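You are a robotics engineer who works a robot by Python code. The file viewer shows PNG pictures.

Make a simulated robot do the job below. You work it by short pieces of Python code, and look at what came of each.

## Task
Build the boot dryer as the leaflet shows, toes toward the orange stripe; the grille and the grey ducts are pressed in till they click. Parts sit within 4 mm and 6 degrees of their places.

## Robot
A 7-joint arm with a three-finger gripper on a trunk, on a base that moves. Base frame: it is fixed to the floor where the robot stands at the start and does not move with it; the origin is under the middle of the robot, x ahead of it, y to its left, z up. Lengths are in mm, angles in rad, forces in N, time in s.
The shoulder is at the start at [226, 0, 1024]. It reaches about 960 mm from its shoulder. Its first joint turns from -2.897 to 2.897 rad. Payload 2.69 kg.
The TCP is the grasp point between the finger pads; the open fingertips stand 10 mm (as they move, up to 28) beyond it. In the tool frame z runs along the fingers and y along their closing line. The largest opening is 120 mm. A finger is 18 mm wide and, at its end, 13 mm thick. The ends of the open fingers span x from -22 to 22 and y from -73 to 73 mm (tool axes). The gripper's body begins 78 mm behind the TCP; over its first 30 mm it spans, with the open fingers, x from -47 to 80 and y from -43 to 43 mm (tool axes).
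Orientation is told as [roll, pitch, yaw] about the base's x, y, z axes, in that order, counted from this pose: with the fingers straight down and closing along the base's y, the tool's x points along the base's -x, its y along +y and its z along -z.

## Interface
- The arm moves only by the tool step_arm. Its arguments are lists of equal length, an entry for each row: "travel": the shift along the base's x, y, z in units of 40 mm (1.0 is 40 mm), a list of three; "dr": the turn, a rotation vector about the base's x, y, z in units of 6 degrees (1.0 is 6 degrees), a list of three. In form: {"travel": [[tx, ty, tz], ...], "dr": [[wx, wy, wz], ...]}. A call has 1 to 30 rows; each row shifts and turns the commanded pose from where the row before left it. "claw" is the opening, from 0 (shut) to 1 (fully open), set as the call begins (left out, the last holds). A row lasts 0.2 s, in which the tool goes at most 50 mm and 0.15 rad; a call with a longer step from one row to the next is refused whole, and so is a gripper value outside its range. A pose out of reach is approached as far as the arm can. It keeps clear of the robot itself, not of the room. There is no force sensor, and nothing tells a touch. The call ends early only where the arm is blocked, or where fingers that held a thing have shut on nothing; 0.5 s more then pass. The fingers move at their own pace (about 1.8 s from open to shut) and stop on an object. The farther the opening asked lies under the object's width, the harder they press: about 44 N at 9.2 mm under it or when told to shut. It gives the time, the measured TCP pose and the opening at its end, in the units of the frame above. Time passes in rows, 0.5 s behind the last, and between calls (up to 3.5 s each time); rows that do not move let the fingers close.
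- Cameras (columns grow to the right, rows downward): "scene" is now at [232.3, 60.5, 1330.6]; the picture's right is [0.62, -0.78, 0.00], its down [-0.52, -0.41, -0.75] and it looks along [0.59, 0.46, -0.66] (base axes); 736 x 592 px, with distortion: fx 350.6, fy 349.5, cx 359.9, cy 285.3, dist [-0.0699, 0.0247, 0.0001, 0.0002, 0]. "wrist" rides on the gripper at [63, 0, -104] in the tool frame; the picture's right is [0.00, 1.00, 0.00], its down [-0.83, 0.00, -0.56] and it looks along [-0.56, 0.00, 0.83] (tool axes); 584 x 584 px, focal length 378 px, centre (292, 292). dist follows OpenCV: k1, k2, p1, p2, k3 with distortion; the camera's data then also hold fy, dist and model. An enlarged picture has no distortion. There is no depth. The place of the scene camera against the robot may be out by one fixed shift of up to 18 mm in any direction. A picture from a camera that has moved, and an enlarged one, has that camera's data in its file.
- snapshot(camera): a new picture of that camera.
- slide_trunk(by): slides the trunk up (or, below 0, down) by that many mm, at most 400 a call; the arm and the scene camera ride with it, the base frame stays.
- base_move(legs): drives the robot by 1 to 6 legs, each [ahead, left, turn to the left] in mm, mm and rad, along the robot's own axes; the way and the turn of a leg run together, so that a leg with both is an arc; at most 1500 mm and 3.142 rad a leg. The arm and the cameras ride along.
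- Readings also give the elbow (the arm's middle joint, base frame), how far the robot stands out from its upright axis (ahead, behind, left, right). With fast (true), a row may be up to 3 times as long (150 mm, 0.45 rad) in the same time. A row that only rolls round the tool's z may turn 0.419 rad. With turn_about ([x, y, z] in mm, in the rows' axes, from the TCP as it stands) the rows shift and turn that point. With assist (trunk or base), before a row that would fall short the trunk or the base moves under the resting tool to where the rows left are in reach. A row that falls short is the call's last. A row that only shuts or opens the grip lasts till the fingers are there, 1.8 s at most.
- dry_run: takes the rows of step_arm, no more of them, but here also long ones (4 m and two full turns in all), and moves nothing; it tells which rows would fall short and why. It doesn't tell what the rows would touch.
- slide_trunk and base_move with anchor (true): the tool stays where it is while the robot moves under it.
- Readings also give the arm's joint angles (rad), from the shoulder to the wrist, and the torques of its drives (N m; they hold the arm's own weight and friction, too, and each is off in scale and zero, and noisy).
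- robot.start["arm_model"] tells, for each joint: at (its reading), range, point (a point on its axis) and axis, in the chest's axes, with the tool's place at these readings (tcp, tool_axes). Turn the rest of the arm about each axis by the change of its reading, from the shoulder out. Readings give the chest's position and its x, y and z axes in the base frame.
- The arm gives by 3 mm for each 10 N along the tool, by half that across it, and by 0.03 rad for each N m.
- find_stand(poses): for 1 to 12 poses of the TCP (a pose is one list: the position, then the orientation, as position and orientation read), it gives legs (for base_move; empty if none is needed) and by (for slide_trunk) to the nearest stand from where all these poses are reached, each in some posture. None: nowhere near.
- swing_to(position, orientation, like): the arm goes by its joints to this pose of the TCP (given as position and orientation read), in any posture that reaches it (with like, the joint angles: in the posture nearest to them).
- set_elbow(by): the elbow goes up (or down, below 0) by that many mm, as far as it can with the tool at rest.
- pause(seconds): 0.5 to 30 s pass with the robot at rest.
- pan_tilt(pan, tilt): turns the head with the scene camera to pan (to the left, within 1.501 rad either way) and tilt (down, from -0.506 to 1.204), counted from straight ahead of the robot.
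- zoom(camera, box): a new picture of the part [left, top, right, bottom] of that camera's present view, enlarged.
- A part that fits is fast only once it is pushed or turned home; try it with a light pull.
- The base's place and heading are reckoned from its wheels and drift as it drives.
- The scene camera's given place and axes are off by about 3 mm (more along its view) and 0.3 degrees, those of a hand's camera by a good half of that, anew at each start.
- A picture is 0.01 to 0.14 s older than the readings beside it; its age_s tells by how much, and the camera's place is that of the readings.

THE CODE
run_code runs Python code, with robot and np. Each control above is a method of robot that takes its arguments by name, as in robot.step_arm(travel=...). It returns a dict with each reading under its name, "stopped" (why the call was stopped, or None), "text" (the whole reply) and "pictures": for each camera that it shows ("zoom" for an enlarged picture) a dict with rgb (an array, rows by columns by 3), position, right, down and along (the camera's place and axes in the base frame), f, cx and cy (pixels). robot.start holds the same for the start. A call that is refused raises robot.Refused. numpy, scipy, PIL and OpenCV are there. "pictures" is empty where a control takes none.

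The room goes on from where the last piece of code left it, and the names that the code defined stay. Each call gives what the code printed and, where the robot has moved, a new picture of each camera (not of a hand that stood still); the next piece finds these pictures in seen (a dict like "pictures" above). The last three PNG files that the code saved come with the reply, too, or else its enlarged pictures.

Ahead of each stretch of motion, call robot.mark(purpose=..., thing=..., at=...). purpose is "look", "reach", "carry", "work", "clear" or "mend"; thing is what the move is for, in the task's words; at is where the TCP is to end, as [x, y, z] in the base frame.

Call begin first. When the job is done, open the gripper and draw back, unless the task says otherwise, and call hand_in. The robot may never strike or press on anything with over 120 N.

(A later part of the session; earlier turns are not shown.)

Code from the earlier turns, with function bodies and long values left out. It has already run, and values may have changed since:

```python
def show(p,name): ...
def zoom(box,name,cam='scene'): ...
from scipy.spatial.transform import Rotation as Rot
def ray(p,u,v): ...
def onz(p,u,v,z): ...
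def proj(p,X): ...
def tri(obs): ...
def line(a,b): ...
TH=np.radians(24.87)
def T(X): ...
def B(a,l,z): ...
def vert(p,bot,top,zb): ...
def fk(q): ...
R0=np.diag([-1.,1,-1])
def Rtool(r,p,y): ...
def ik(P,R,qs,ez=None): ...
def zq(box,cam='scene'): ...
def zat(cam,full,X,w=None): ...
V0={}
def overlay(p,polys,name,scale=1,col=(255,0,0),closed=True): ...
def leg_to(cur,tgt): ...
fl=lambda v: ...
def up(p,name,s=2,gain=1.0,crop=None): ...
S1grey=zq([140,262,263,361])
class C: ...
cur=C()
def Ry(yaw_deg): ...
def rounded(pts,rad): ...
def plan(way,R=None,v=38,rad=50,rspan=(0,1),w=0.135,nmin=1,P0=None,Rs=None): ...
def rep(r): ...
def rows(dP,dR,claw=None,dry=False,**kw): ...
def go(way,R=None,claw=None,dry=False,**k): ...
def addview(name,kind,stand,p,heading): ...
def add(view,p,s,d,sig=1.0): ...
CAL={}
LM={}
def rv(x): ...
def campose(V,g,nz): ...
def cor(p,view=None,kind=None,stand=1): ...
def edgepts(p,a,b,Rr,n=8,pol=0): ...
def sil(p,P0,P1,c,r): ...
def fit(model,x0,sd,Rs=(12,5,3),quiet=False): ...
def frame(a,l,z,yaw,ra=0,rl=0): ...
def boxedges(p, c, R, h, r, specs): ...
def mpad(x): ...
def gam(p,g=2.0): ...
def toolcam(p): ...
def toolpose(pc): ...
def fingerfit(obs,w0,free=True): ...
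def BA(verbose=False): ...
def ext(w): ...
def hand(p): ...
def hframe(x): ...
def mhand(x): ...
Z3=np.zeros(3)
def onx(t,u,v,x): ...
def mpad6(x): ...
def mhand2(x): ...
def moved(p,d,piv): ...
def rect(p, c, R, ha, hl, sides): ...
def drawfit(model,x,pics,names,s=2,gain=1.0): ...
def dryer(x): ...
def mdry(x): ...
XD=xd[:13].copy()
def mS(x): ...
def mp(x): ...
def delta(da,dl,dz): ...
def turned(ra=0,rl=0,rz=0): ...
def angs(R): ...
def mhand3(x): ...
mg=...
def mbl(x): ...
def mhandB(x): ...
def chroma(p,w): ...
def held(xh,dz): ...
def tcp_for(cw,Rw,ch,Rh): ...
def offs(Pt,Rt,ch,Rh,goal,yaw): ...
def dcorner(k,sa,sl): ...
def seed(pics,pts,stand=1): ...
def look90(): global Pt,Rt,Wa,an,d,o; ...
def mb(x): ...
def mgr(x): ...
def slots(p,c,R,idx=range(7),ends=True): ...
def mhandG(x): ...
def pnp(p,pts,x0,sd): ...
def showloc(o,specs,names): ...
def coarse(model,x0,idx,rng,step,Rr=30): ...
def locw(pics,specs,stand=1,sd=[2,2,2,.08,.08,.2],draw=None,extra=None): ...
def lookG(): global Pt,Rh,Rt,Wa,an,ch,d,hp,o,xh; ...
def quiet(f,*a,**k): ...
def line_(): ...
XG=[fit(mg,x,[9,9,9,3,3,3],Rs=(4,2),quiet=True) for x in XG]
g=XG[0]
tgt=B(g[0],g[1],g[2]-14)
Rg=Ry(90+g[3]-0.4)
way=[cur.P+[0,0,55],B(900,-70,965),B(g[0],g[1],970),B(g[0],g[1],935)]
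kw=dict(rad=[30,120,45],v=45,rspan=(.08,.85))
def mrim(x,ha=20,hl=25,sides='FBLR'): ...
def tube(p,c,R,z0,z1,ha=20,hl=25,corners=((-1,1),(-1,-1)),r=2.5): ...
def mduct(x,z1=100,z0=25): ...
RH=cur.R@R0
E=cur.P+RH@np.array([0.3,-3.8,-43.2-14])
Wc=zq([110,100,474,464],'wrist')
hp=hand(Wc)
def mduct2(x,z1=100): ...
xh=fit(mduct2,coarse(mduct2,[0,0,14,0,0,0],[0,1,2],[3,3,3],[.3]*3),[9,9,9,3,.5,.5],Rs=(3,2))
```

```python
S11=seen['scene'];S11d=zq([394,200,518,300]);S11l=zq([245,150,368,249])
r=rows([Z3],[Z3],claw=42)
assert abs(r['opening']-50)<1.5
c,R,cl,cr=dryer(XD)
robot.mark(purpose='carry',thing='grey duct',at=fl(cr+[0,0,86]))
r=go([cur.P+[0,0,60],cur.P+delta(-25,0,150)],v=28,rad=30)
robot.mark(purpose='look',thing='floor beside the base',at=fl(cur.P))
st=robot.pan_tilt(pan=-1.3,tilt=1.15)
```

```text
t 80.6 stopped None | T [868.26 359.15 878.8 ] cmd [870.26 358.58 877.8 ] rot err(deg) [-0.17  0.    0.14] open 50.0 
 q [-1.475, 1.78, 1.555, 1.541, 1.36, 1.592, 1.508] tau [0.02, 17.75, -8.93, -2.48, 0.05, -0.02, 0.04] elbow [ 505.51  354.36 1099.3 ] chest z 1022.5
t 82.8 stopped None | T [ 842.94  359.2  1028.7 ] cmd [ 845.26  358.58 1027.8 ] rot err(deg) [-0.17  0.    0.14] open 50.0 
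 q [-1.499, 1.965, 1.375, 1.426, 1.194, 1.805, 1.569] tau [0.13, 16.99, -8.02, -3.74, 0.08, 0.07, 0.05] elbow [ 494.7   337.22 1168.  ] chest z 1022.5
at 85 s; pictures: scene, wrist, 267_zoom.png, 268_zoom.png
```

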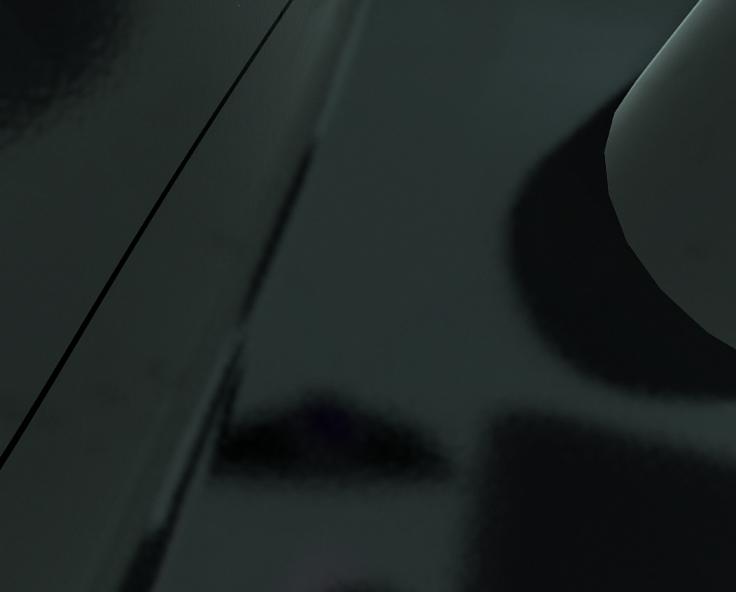

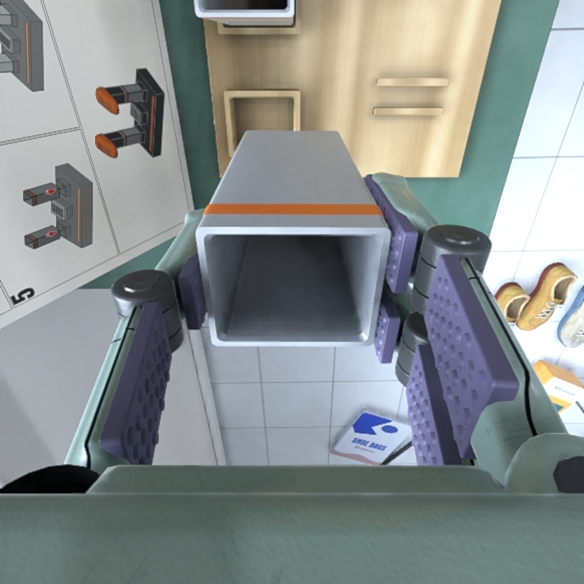

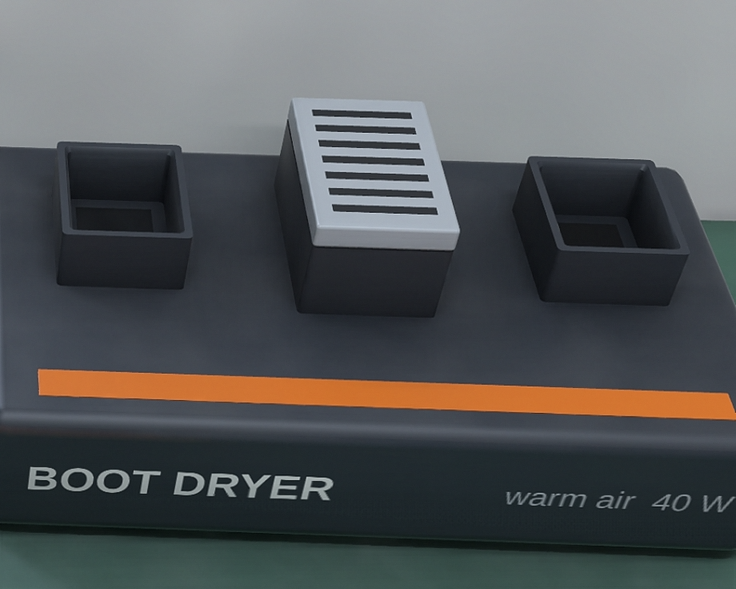

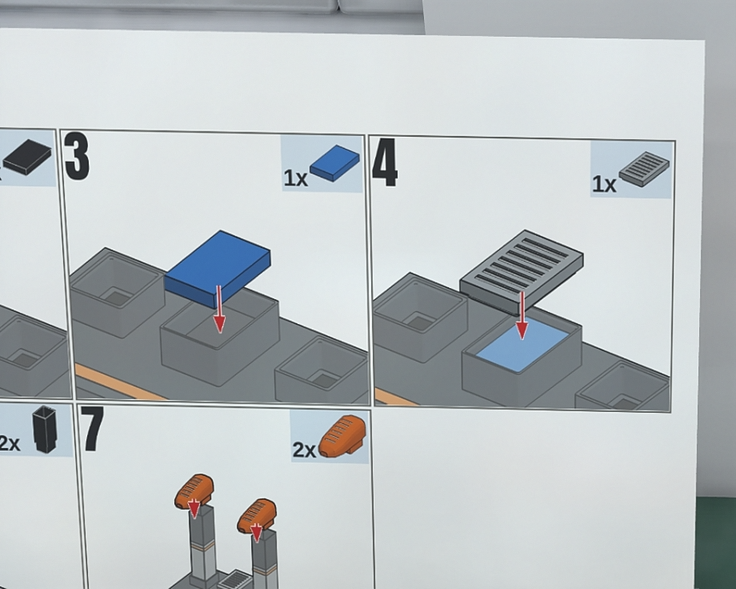

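```python
print(st['text'])
st=robot.pan_tilt(pan=-0.85,tilt=0.85)
p=cor(robot.snapshot(camera='scene')['pictures']['scene'],kind='s')
circ=lambda a,l,z:np.array([B(a+310*np.cos(t),l+310*np.sin(t),z) for t in np.radians(np.arange(-120,30,5))])
overlay(p,[circ(272,-188,0),circ(272,-188,200)],'a.png',1,closed=False)
```

```text
time_s: 84.7
position: [613.9, 680.6, 1028.2]
orientation: [0.0, 0.003, 1.984]
opening: 50.0
joint angles: [-1.499, 1.965, 1.377, 1.426, 1.196, 1.805, 1.569]
joint torques: [-0.11, 17.38, -8.34, -4.08, 0.06, 0.04, 0.03]
elbow: [307.0, 514.0, 1168.0]
trunk travel left (down, up): [-601.0, 13.0]
robot x, y, heading: [182.4, 96.0, 0.42]
stands out: [676.0, 306.0, 418.0, 306.0]
chest position: [299.8, 149.6, 1022.5]
chest axes: [[0.9125, 0.4092, 0.0], [-0.4092, 0.9125, 0.0], [0.0, 0.0, 1.0]]
head pan, tilt: [-1.3, 1.15]
at 86 s; pictures: scene, wrist, a.png
```

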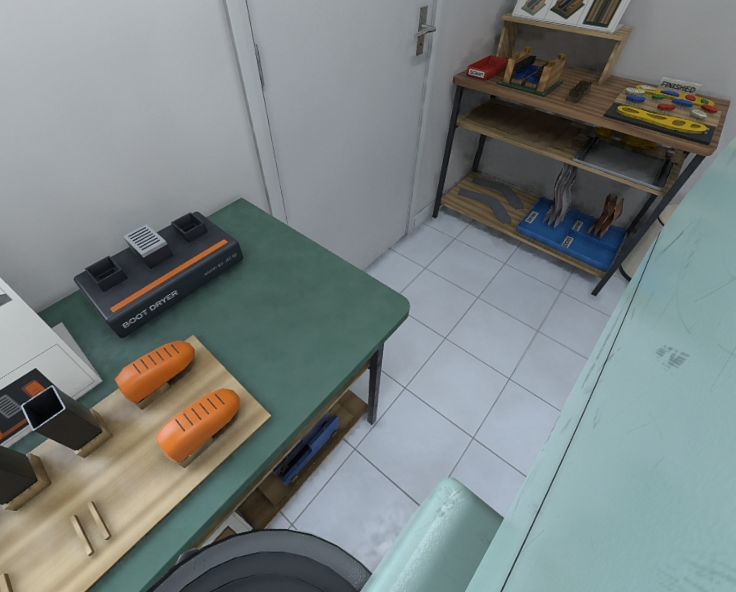

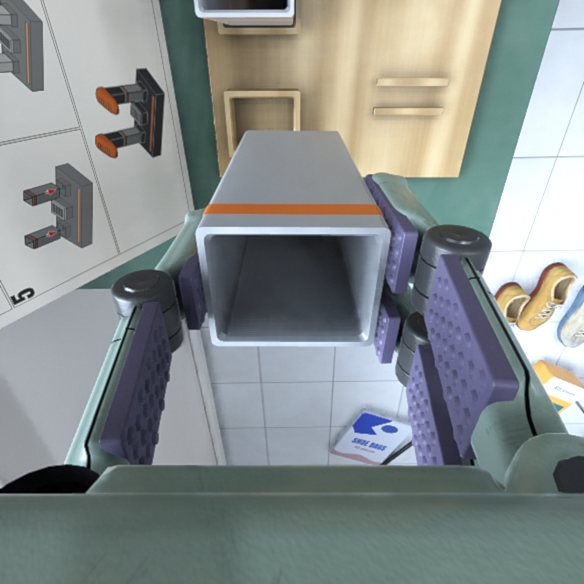

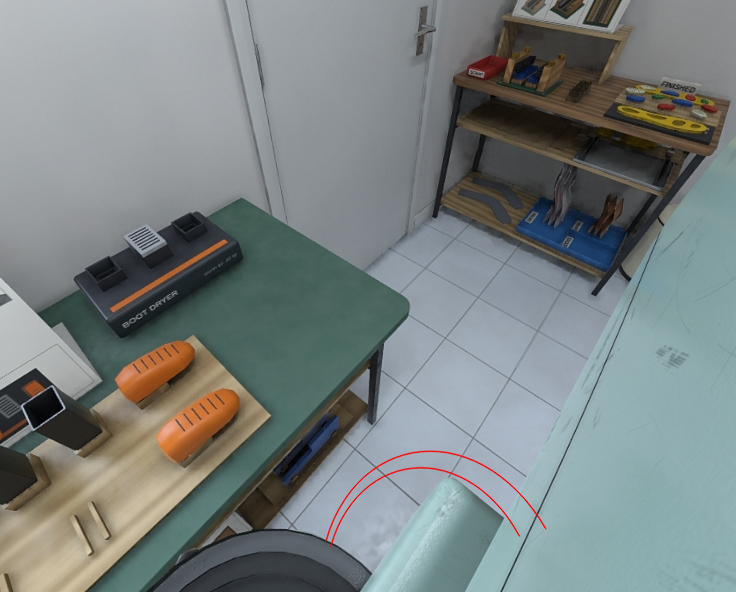

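```python
before=st
robot.mark(purpose='carry',thing='grey duct',at=fl(cr+[0,0,86]))
r=robot.base_move(legs=[[62.0,-195.0,0.0]]);print(r['text'])
robot.mark(purpose='look',thing='sockets of the boot dryer',at=fl(r['position']))
st=robot.pan_tilt(pan=0.15,tilt=0.72);print(st['text'])
def chest(s):
    ax=np.array(s['chest axes']);return np.array(s['chest position']),rv([0,0,np.arctan2(ax[0,1],ax[0,0])])
(p0_,Q0),(p1_,Q1)=chest(before),chest(st)
p1_[2]=p0_[2]
cur.P=Q1@Q0.T@(cur.P-p0_)+p1_;cur.R=Q1@Q0.T@cur.R;cur.st=st;rep(st)
```

```text
time_s: 88.6
position: [747.8, 528.0, 1028.2]
orientation: [0.004, 0.001, 1.988]
opening: 50.0
joint angles: [-1.482, 1.899, 1.304, 1.426, 1.269, 1.869, 1.545]
joint torques: [-0.53, 17.77, -8.17, -3.08, 0.21, 0.07, -0.02]
elbow: [443.9, 370.2, 1146.5]
trunk travel left (down, up): [-601.0, 13.0]
robot x, y, heading: [315.8, -55.5, 0.422]
stands out: [677.0, 306.0, 420.0, 306.0]
chest position: [433.6, -4.0, 1023.1]
chest axes: [[0.9106, 0.4132, -0.0004], [-0.4132, 0.9106, 0.0012], [0.0009, -0.0009, 1.0]]
head pan, tilt: [-0.85, 0.85]
time_s: 90.3
position: [747.7, 527.8, 1028.7]
orientation: [0.004, 0.002, 1.987]
opening: 50.0
joint angles: [-1.482, 1.897, 1.304, 1.426, 1.269, 1.869, 1.545]
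joint torques: [-0.18, 17.69, -8.37, -3.11, 0.07, 0.02, 0.04]
elbow: [446.8, 365.6, 1148.1]
trunk travel left (down, up): [-601.0, 13.0]
robot x, y, heading: [315.8, -55.9, 0.422]
stands out: [676.0, 306.0, 421.0, 306.0]
chest position: [433.1, -3.7, 1023.2]
chest axes: [[0.9106, 0.4132, 0.0], [-0.4132, 0.9106, 0.0], [0.0, 0.0, 1.0]]
head pan, tilt: [0.15, 0.719]
t 90.3 stopped None | T [ 900.33  164.4  1028.7 ] cmd [ 900.17  165.69 1027.8 ] rot err(deg) [-0.11  0.23  0.06] open 50.0 
 q [-1.482, 1.897, 1.304, 1.426, 1.269, 1.869, 1.545] tau [-0.18, 17.69, -8.37, -3.11, 0.07, 0.02, 0.04] elbow [ 559.12  143.79 1148.1 ] chest z 1023.2
at 90 s; pictures: scene, wrist
```

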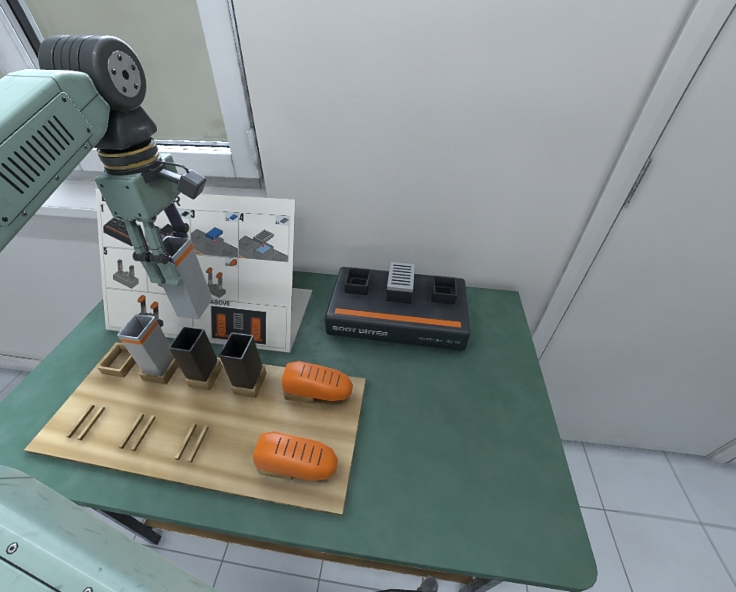

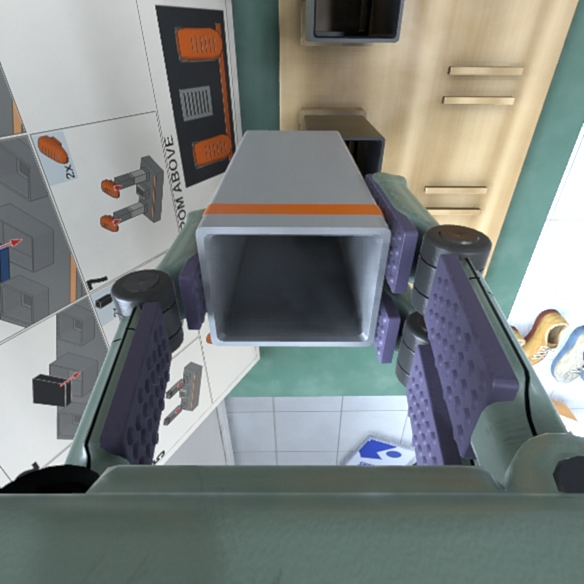

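```python
SB=seen['scene'];WB=seen['wrist']
SBn=zq([240,420,363,519]);SBf=zq([255,325,378,424]);SBd=zq([325,245,470,362])
up(SBn,'a.png');up(SBf,'b.png');up(SBd,'c.png',2,1.5)
SBb=zq([155,310,278,409]);SBr=zq([100,385,223,484]);SBh=zq([120,215,253,322])
WBb=zq([280,0,540,260],'wrist');WBl=zq([120,0,320,200],'wrist');WBd=zq([110,100,474,464],'wrist')
```

```text
at 90 s; pictures: a.png, b.png, c.png
```

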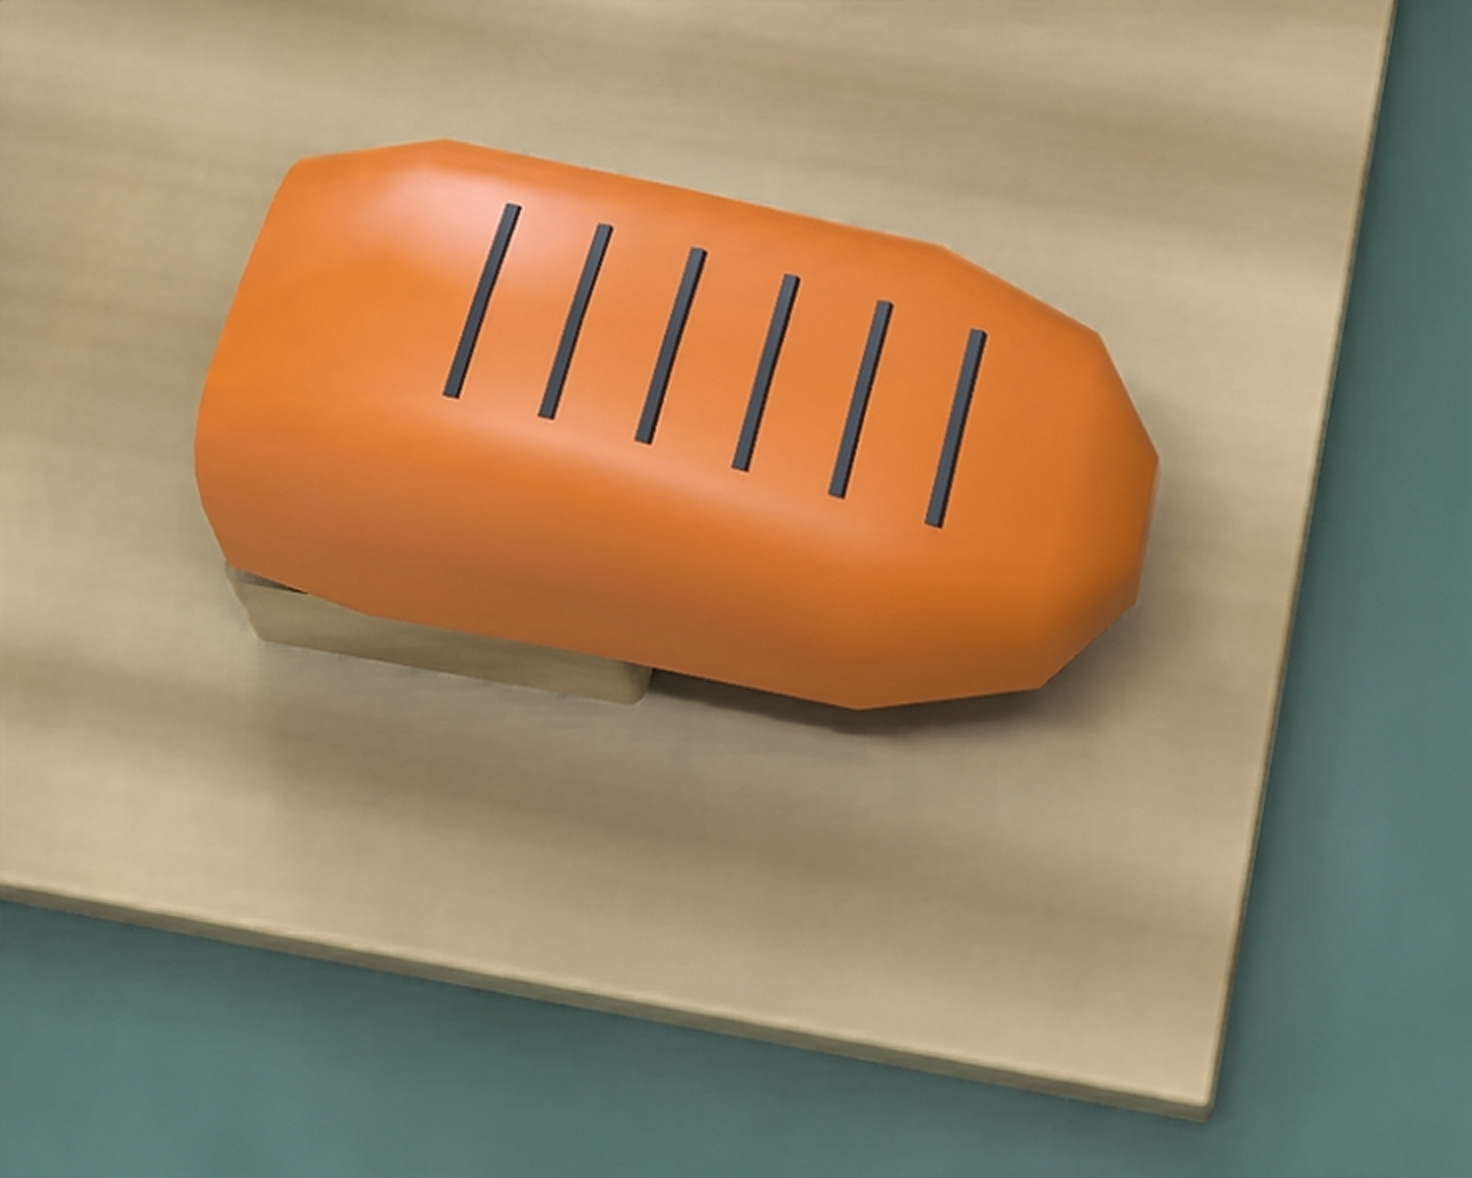

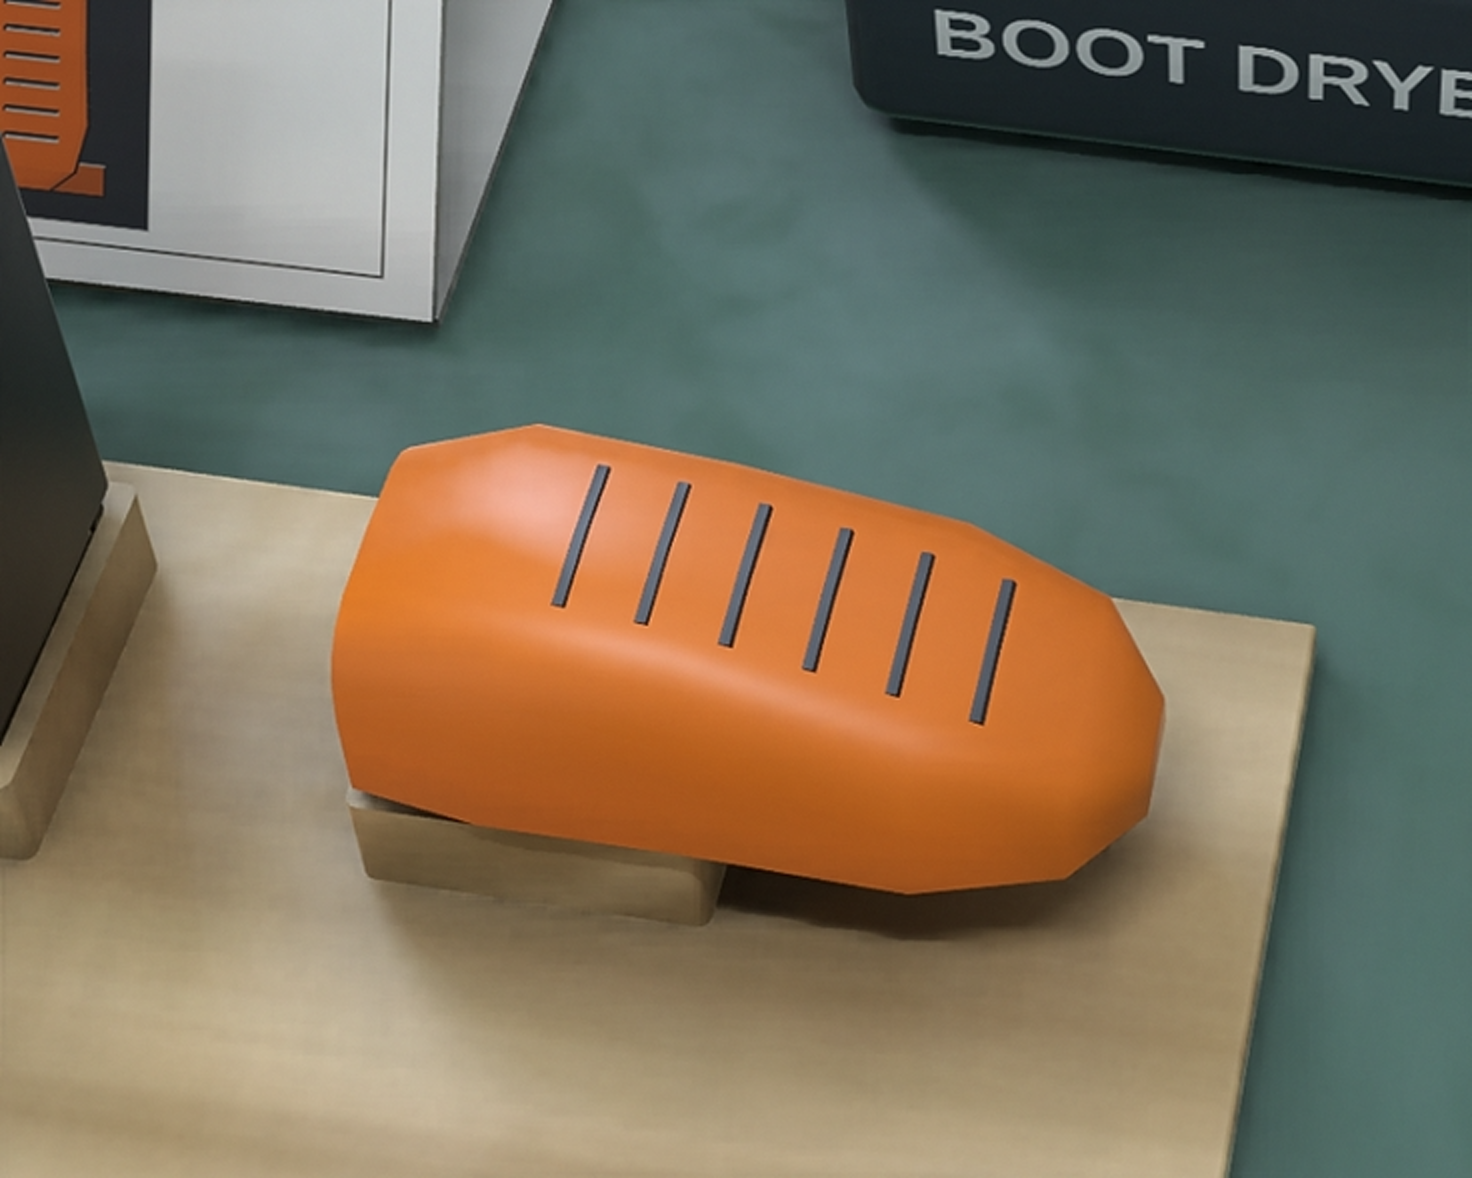

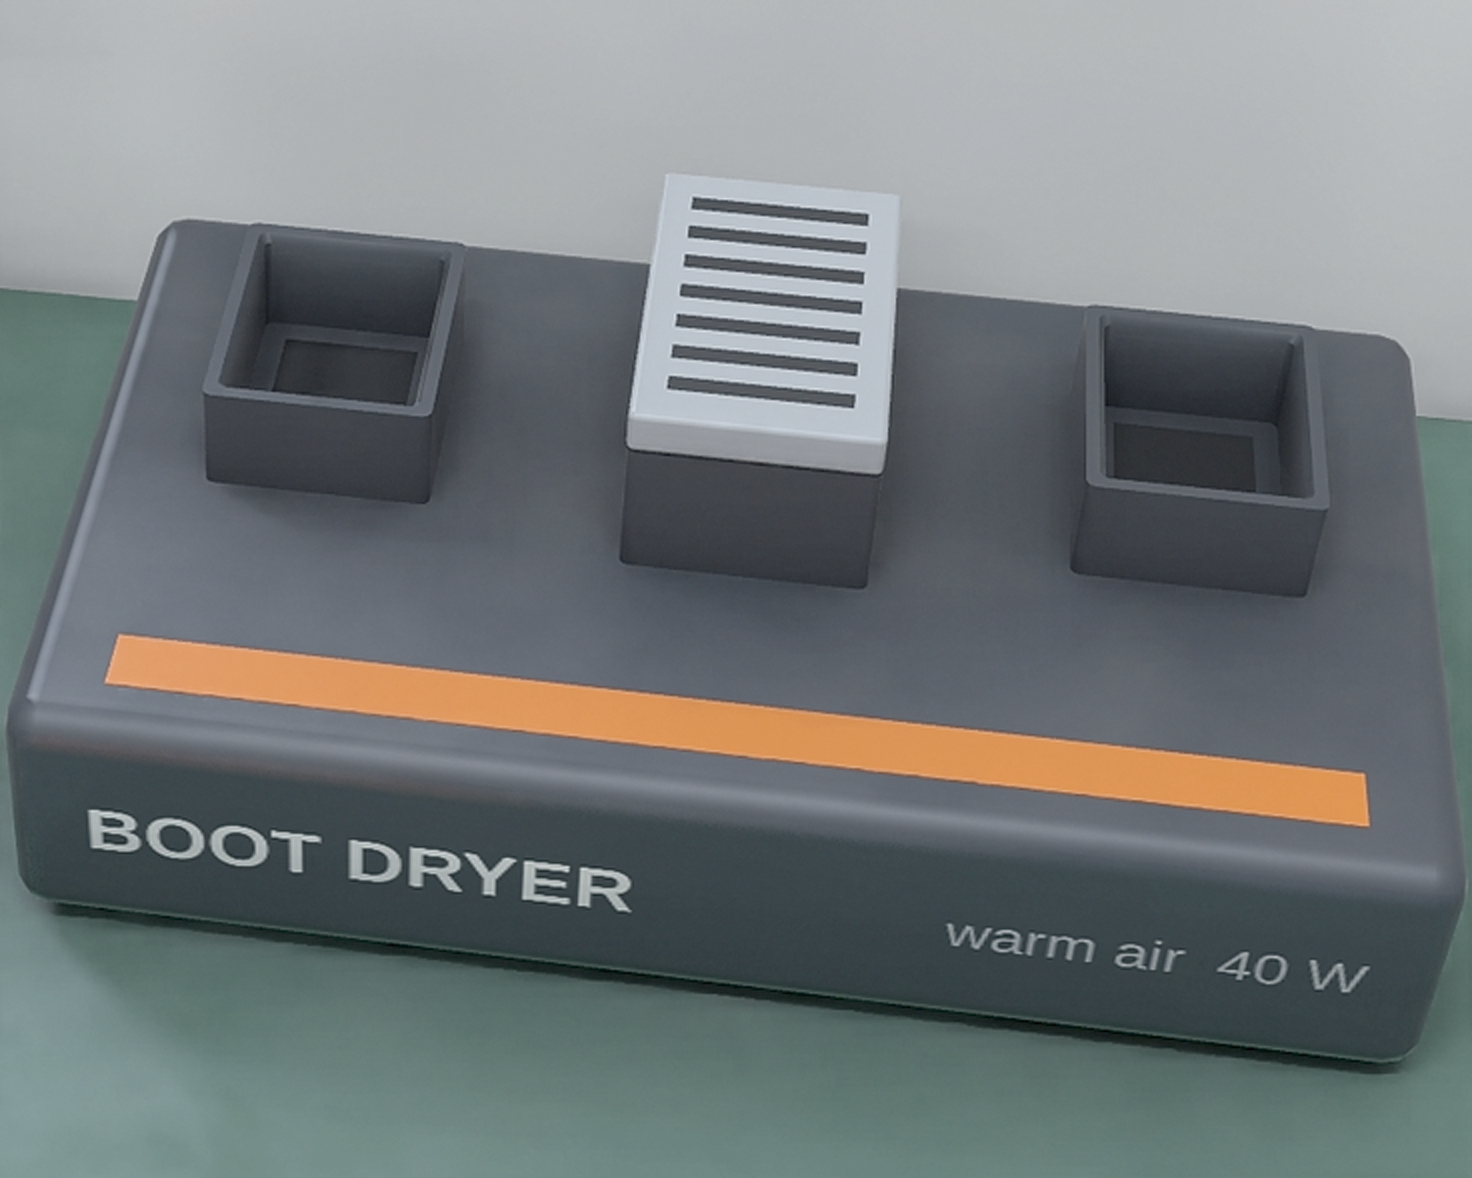

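```python
up(SBb,'a.png',2,1.5);up(WBb,'b.png');up(WBl,'c.png')
```

```text
at 90 s; pictures: a.png, b.png, c.png
```

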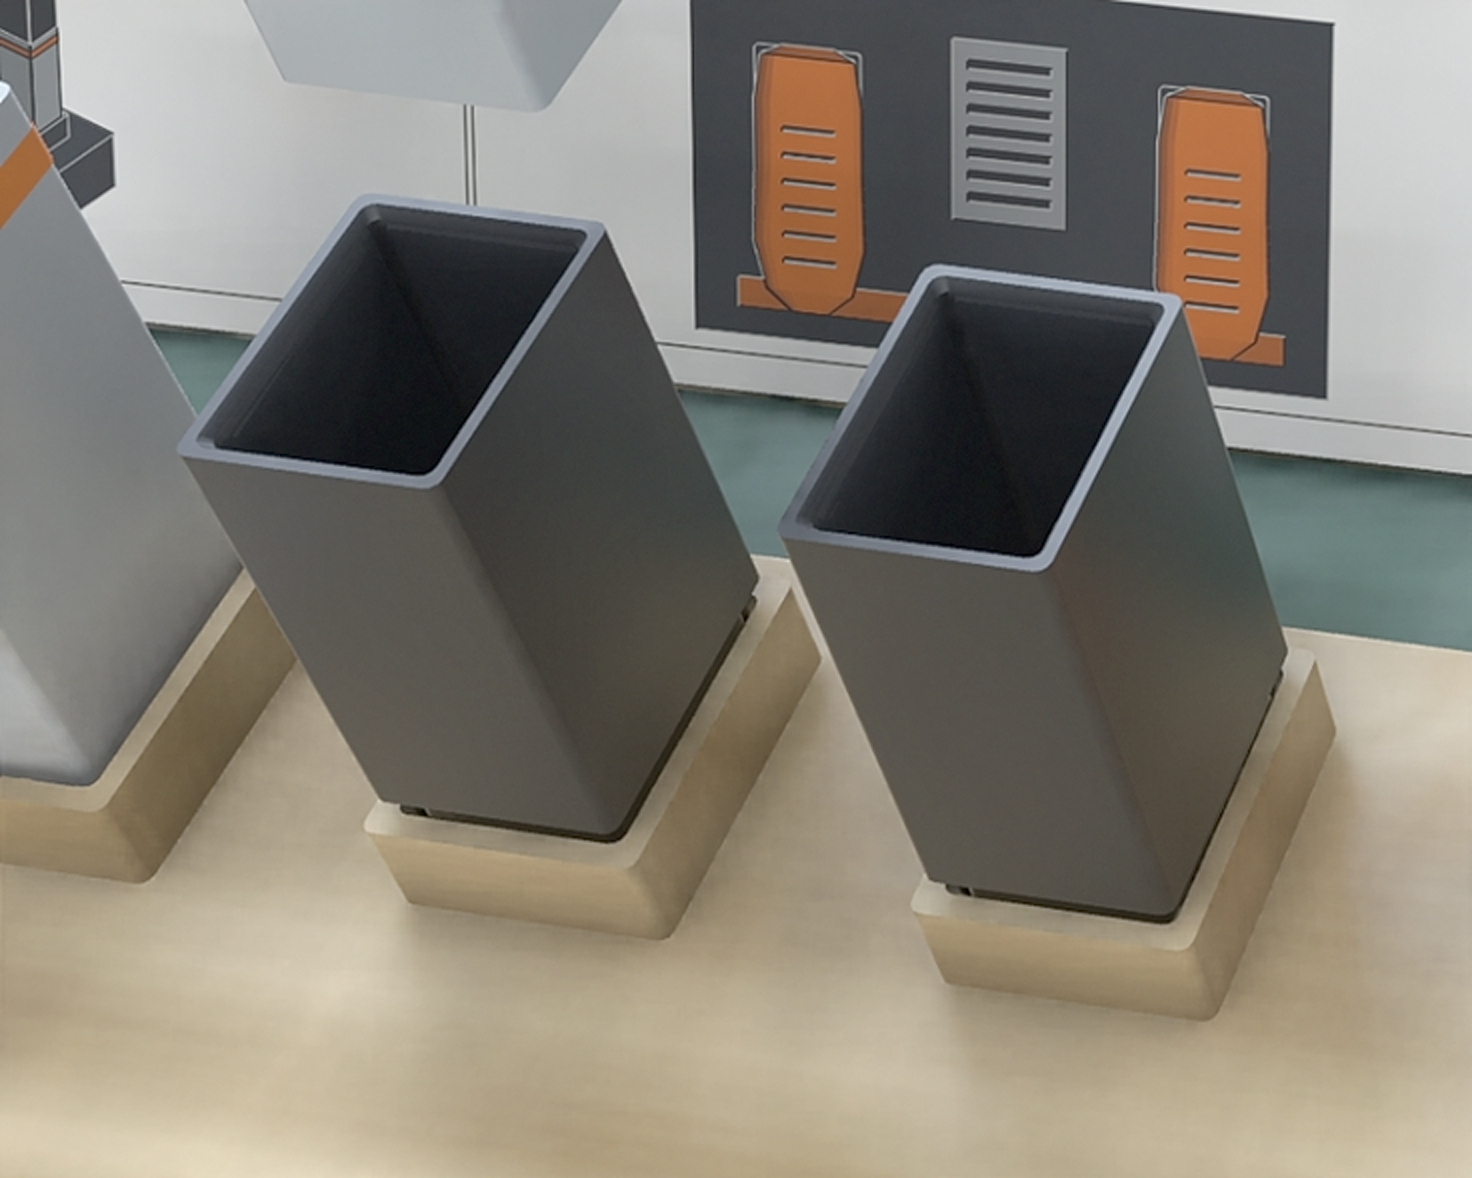

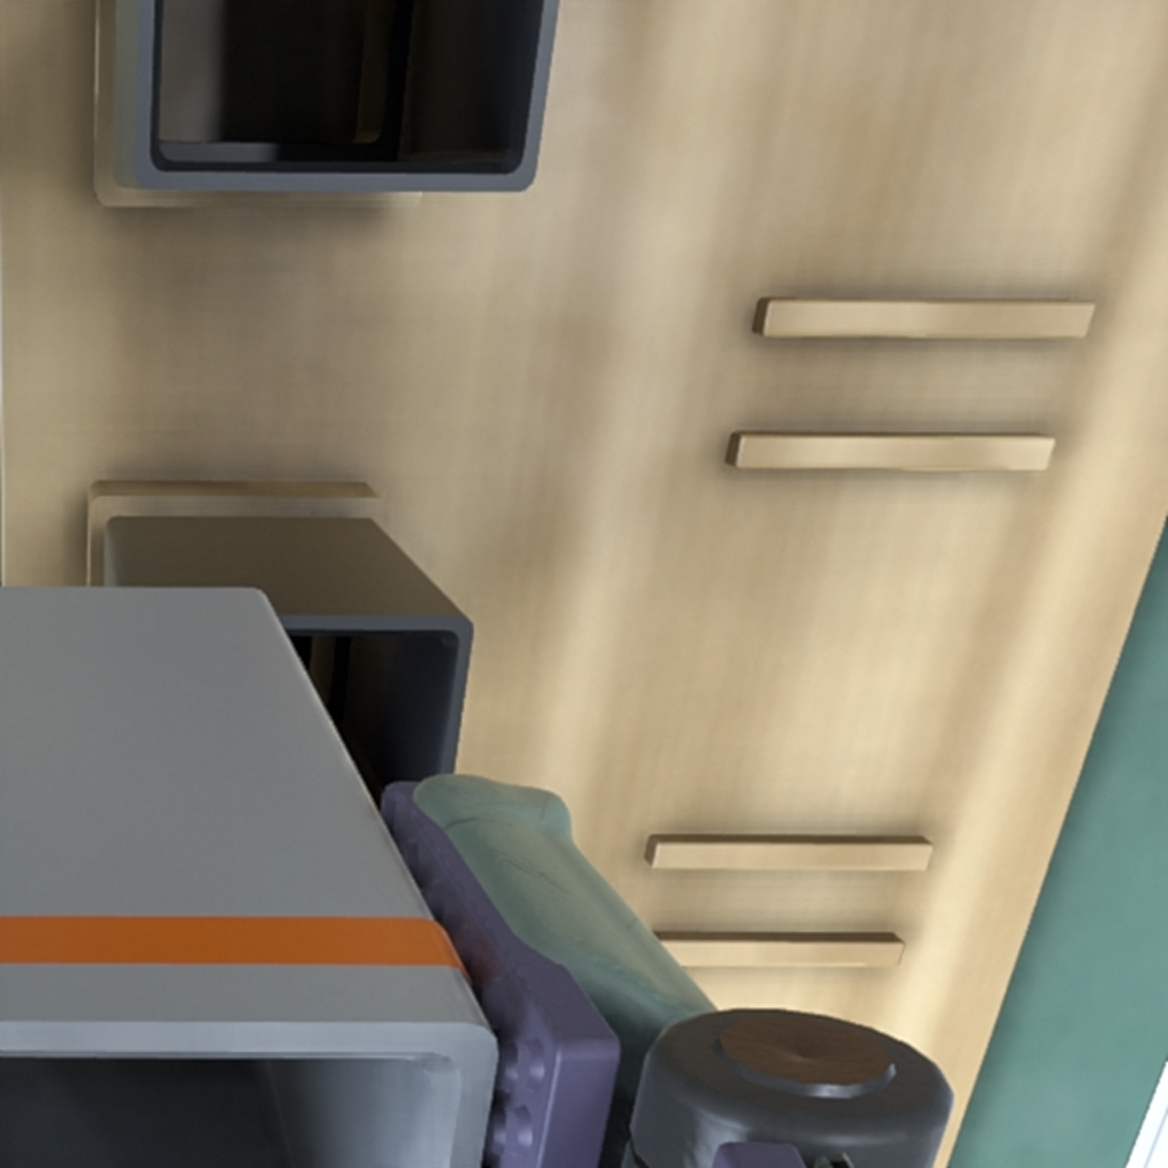

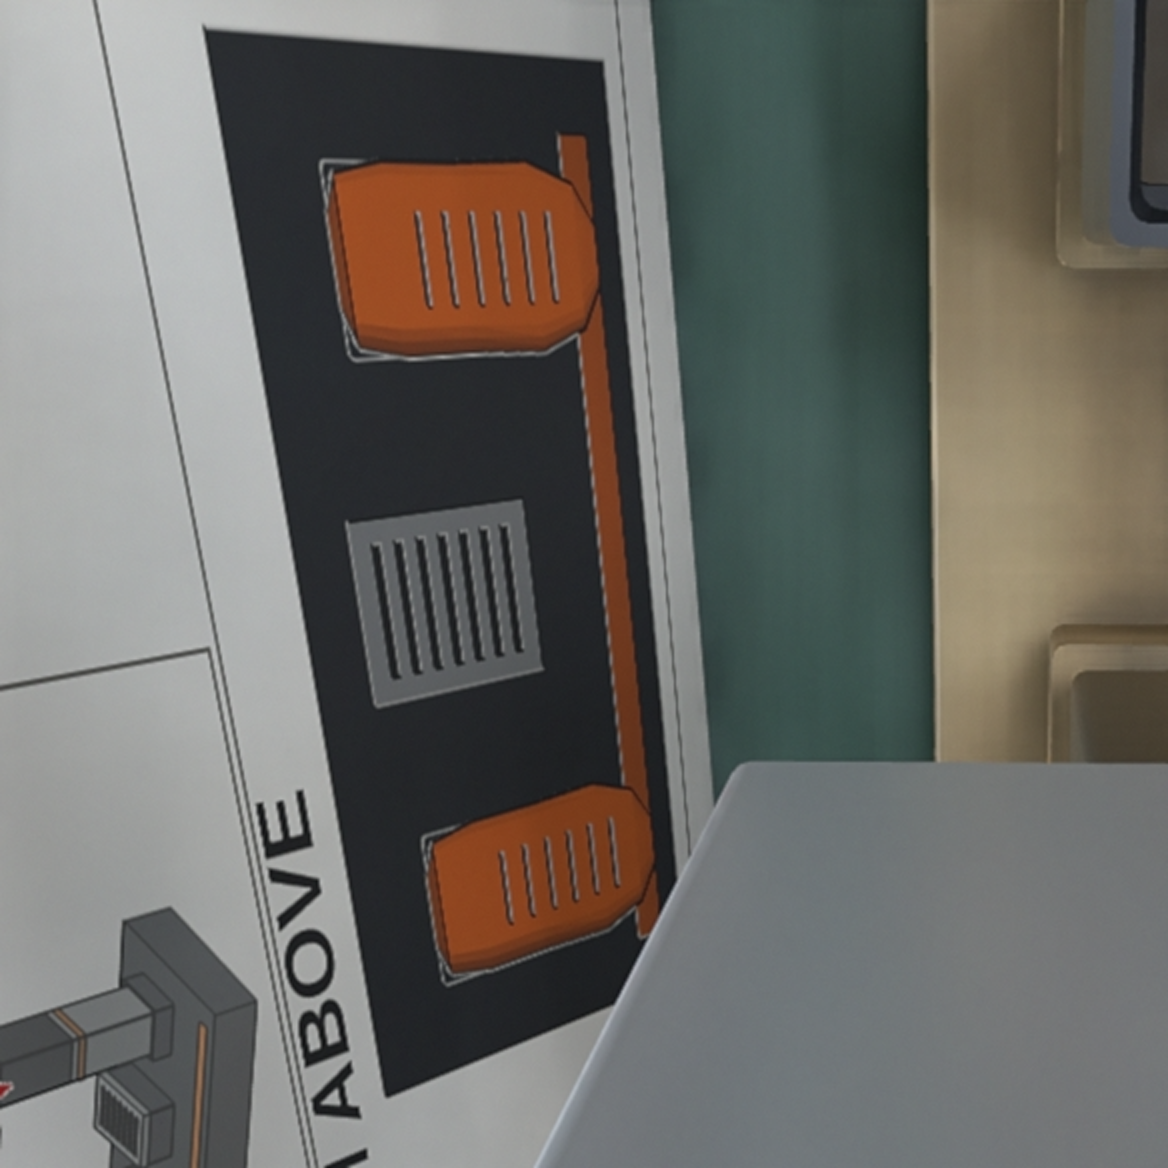

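```python
MOLD=T(np.mean([LM[k] for k in ('Mfl','Mfr','Mbl','Mbr','Lfl','Rfr')],0));yOLD=LM['Lfl']-LM['Rfr']
addview('SB','s',2,SB,0.425);addview('WB','w',2,WB,0.425)
add('SB',SBn,2,dict(N1b=(513,205),N1f=(451,396),N3b=(698,249),N3f=(643,442),N4b=(792,275),N4f=(739.5,469),N5b=(885,302),N5f=(836.5,496),N6b=(978.5,331),N6f=(933.5,526),bFR=(1213,1105)),.8)
add('SB',SBf,2,dict(F1b=(603.5,465),F1f=(558,605),F2b=(684,483),F2f=(641,623),F3b=(765.5,505),F3f=(724.5,645),F4b=(847,529),F4f=(808.5,670),F5b=(928,553),F5f=(892.5,695),F6b=(1009,580),F6f=(976.5,723),bBR=(1314,626),leaf=(434,321),leafi=(382,276)),.8)
add('SB',SBd,2,dict(stripe_FL=(105,683),stripe_BL=(119,634),stripe_BR=(1365,774),Lfl=(202,394),Lfr=(432,416),Lbl=(249,223),Lbr=(466,243),Rfl=(1086,484),Rfr=(1330,509),Rbl=(1087,305),Rbr=(1316,327)))
add('SB',SBb,2,dict(faTR=(1334,22),faBR=(1327,398)));add('WB',WBl,2,dict(faTR=(204,27),faBR=(603,61)))
add('WB',WBb,2,dict(railR=(766,317),railL=(738,451),railLn=(1052,454),r4=(654,854)),1.5)
BA()
MN=T(np.mean([LM[k] for k in ('Mfl','Mfr','Mbl','Mbr','Lfl','Rfr')],0));yN=LM['Lfl']-LM['Rfr'];dy=np.degrees(np.arctan2(yN[1],yN[0])-np.arctan2(yOLD[1],yOLD[0]));print('dryer shift',MN-MOLD,dy);XD[:3]+=MN-MOLD;XD[3]+=dy
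o2=CAL['g'][20:23];Q2=rv([0,0,o2[2]*1e-3]);c2=np.array([600,300,0.])
def toW(P): return Q2@(np.array(P)-c2)+c2+[o2[0],o2[1],0]
def toO(P): return Q2.T@(np.array(P)-c2-[o2[0],o2[1],0])+c2
cur.P=toW(cur.P);cur.R=Q2@cur.R
def rep(r):
    R=Q2@Rtool(*r['orientation']); e=Rot.from_matrix(R@cur.R.T).as_rotvec()
    print('t',r['time_s'],'stopped',r['stopped'],'| T',T(toW(r['position'])),'cmd',T(cur.P),'rot err(deg)',np.degrees(T(e)),'open',r['opening'],'\n q',r['joint angles'],'tau',r['joint torques'],'elbow',T(r['elbow']),'chest z',r['chest position'][2])
def rows(dP,dR,claw=None,dry=False,**kw):
    tr=(np.array(dP)@Q2/40).tolist(); dr=(np.array(dR)@Q2/np.radians(6)).tolist()
    if dry: print(len(tr),robot.dry_run(travel=tr,dr=dr)['text']); return
    if claw is not None: kw['claw']=float(claw/120)
    r=robot.step_arm(travel=tr,dr=dr,**kw)
    cur.P=cur.P+np.sum(dP,0)
    for d in dR: cur.R=Rot.from_rotvec(d).as_matrix()@cur.R
    cur.st=r; rep(r)
    if r['stopped']: print(r['text']); raise RuntimeError('stopped')
    return r
def mark(purpose,thing,P): robot.mark(purpose=purpose,thing=thing,at=fl(toO(P)))
hp=hand(WBd)
def mduct3(x):
    c,R=hframe(x);Ld=x[6];return rect(hp,c,R,20,25,'FBLR')+rect(hp,c,R,18.1,23.1,'FBLR')+tube(hp,c,R,50,Ld-3)+rect(hp,c-R[:,2]*Ld,R,20,25,'F')
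xh=fit(mduct3,coarse(mduct3,[-1,0,13.8,0,0,0,125],[0,1,2,4,5],[1,1,1,.6,.6],[.25,.25,.25,.15,.15]),[9,9,9,3,1,1,.3],Rs=(3,2))
drawfit(mduct3,xh,[hp],['a.png'],s=1)
Pt,Rt=toolpose(cor(WBd,'WB'));print(T(Pt),T(cur.P),np.degrees(T(Rot.from_matrix(Rt@cur.R.T).as_rotvec())))
c_,R_=hframe(xh);cw=Pt+Rt@R0@c_;Rw=Rt@R0@R_;ps=cor(SBh,'SB')
overlay(ps,[np.array(e[1:3]) for e in rect(ps,cw,Rw,20,25,'FBLR')+rect(ps,cw-Rw[:,2]*125,Rw,20,25,'FL')],'b.png',2,closed=False)
print('base top',T(LM['stripe_FL']),'board',T(LM['bFR']))
```

```text
rms 0.37 bad []
g [-0.4   1.46  3.61 -0.36  1.84  0.75 -0.73 -0.91  3.28 -2.13  3.83  0.9
 10.04  7.86 -1.11 -1.15 -0.23 -4.36  4.75  3.26 -0.7   1.13  2.75]
S0 [-0.    0.    0.11  0.2   0.54  0.01]
S [ 0.02 -0.01 -0.05 -0.39 -0.43 -0.14]
W1 [-0.35  0.04  0.21  0.07  0.31  0.19]
W2 [-0.14  0.17  0.97  0.18 -0.82  0.32]
W3 [-0.19  0.11 -0.14  0.02  0.11  0.07]
W5 [ 0.49 -0.03 -0.22  0.31  0.05 -0.36]
W6 [-0.31 -0.35 -0.22 -0.29  0.05  0.36]
W9 [ 0.08  0.24 -0.43  0.13  0.07 -0.15]
W10 [-0.11 -0.29  0.09 -0.17  0.03  0.04]
W8 [ 0.51  0.12 -0.12 -0.   -0.24 -0.48]
SB [-0.01  0.03 -0.06 -0.02 -0.02  0.03]
WB [ 0.02 -0.09  0.   -0.04 -0.06  0.05]
dryer shift [-0.15 -0.    0.04] 0.09757867773762587
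x [ -0.92   0.05  13.16  -0.2    0.17  -0.06 124.93] 
 edges [(8, -0.4), (8, -0.2), (8, 0.2), (8, 0.0), (8, 1.5), (8, -0.4), (8, -0.3), (8, 0.0), (8, 0.7), (7, -1.8), (8, 0.7)]
[ 898.88  167.78 1029.55] [ 899.61  167.64 1027.8 ] [-0.05  0.06  0.37]
base top [1011.32  -44.    821.03] board [ 674.61 -118.69  766.58]
at 90 s; pictures: a.png, b.png
```

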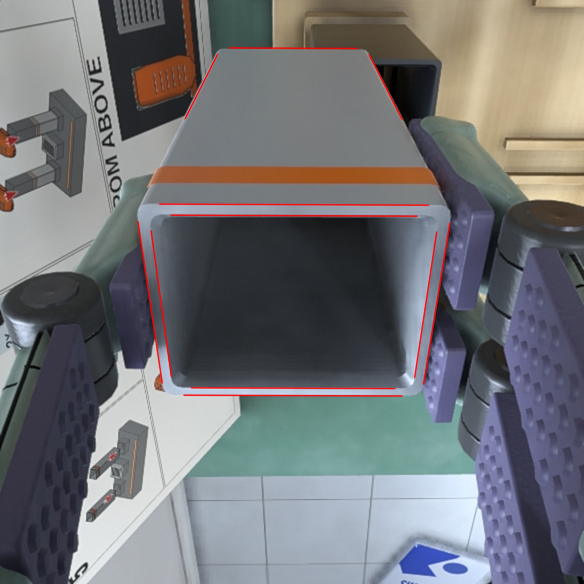

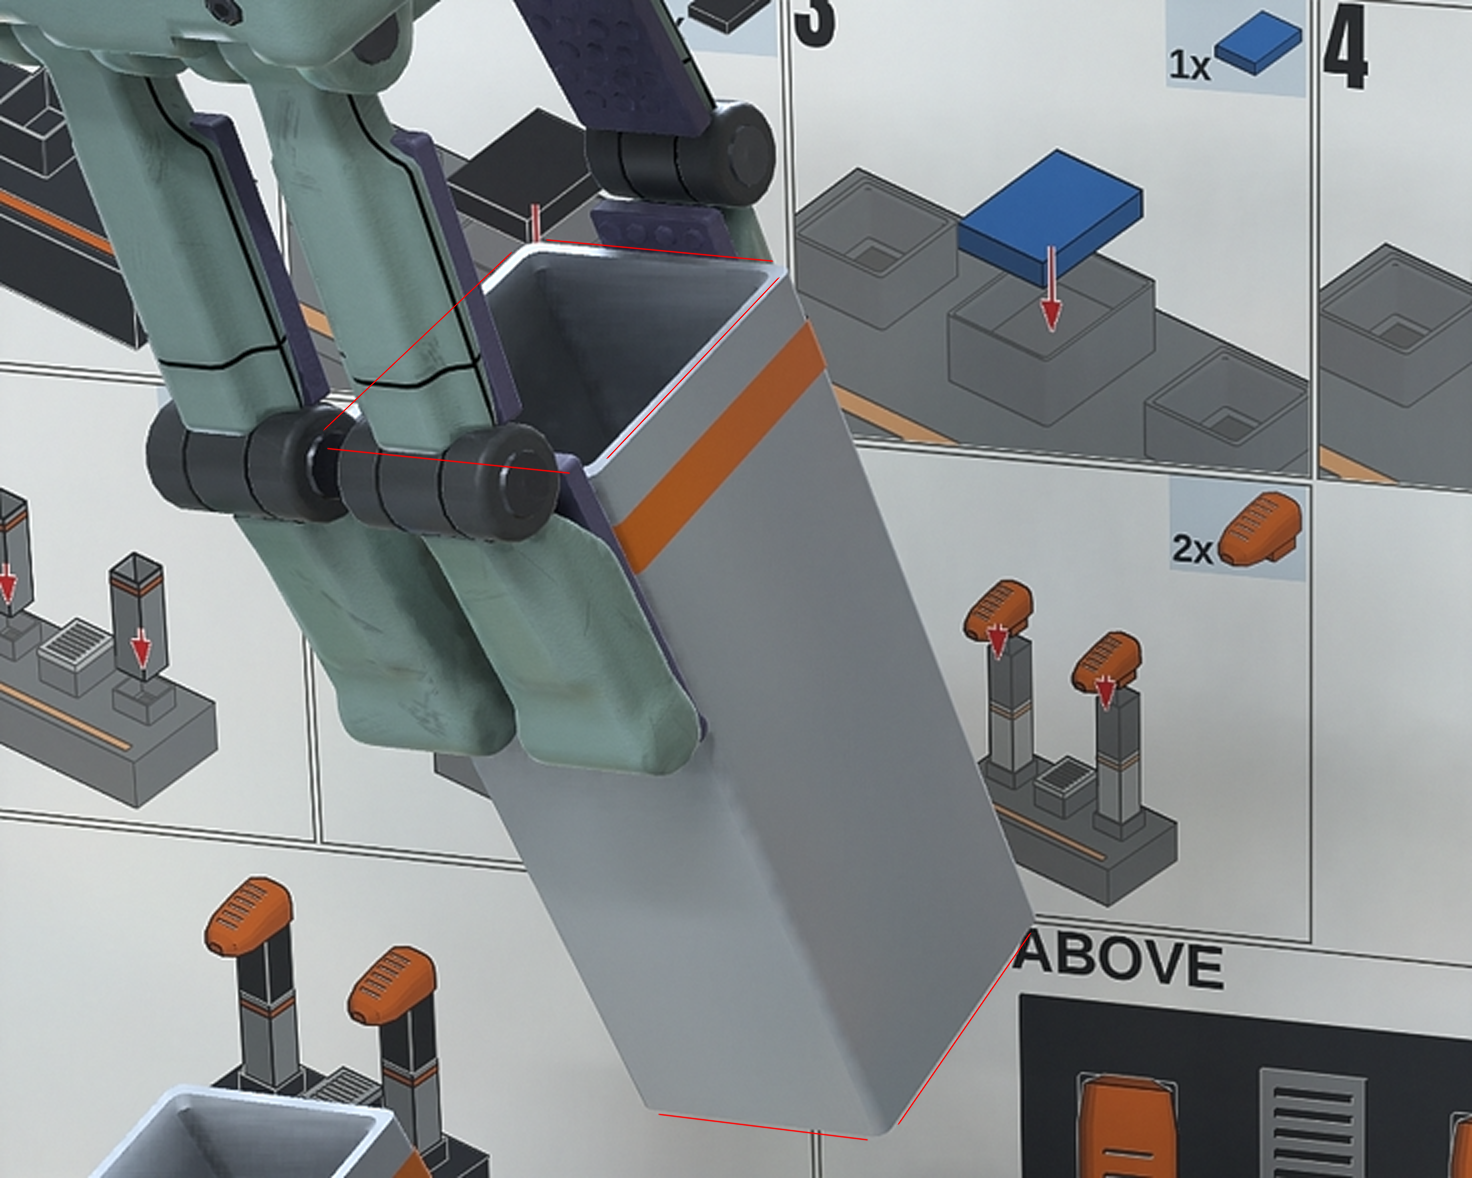

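```python
c,R,cl,cr=dryer(XD)
ch,Rh=held(xh,-123)
Rw=rv([0,0,TH+np.radians(XD[3]+90-0.35)])
Pg,Rg=tcp_for(cr+delta(1.0,0,11),Rw,ch,Rh);print(T(Pg))
way=[B(935,-80,1022),Pg+[0,0,40],Pg]
kw=dict(rad=[110,45],v=38)
go(way,Rg,dry=True,**kw)
mark('carry','grey duct',cr+[0,0,85])
r=go(way,Rg,**kw)
Wa=[zq(b,'wrist') for b in ([110,100,474,464],[212,80,372,240])]
Sa1=zq([385,215,508,314]);Sa2=zq([385,150,508,249])
up(Wa[1],'a.png',2,1.6);up(Sa1,'b.png',2,1.6);up(Sa2,'c.png',1,1.3)
```

```text
[1101.47 -261.1   966.94]
17 every row is in reach
t 94.1 stopped None | T [1101.45 -261.33  969.1 ] cmd [1101.47 -261.1   966.94] rot err(deg) [ 0.06  0.28 -0.09] open 50.0 
 q [-0.492, 1.913, 1.566, 1.159, 1.255, 1.709, 0.888] tau [-0.37, 19.92, -8.0, -3.24, -0.01, -0.07, 0.01] elbow [ 809.61  -59.84 1142.7 ] chest z 1023.2
at 94 s; pictures: scene, wrist, a.png, b.png, c.png
```

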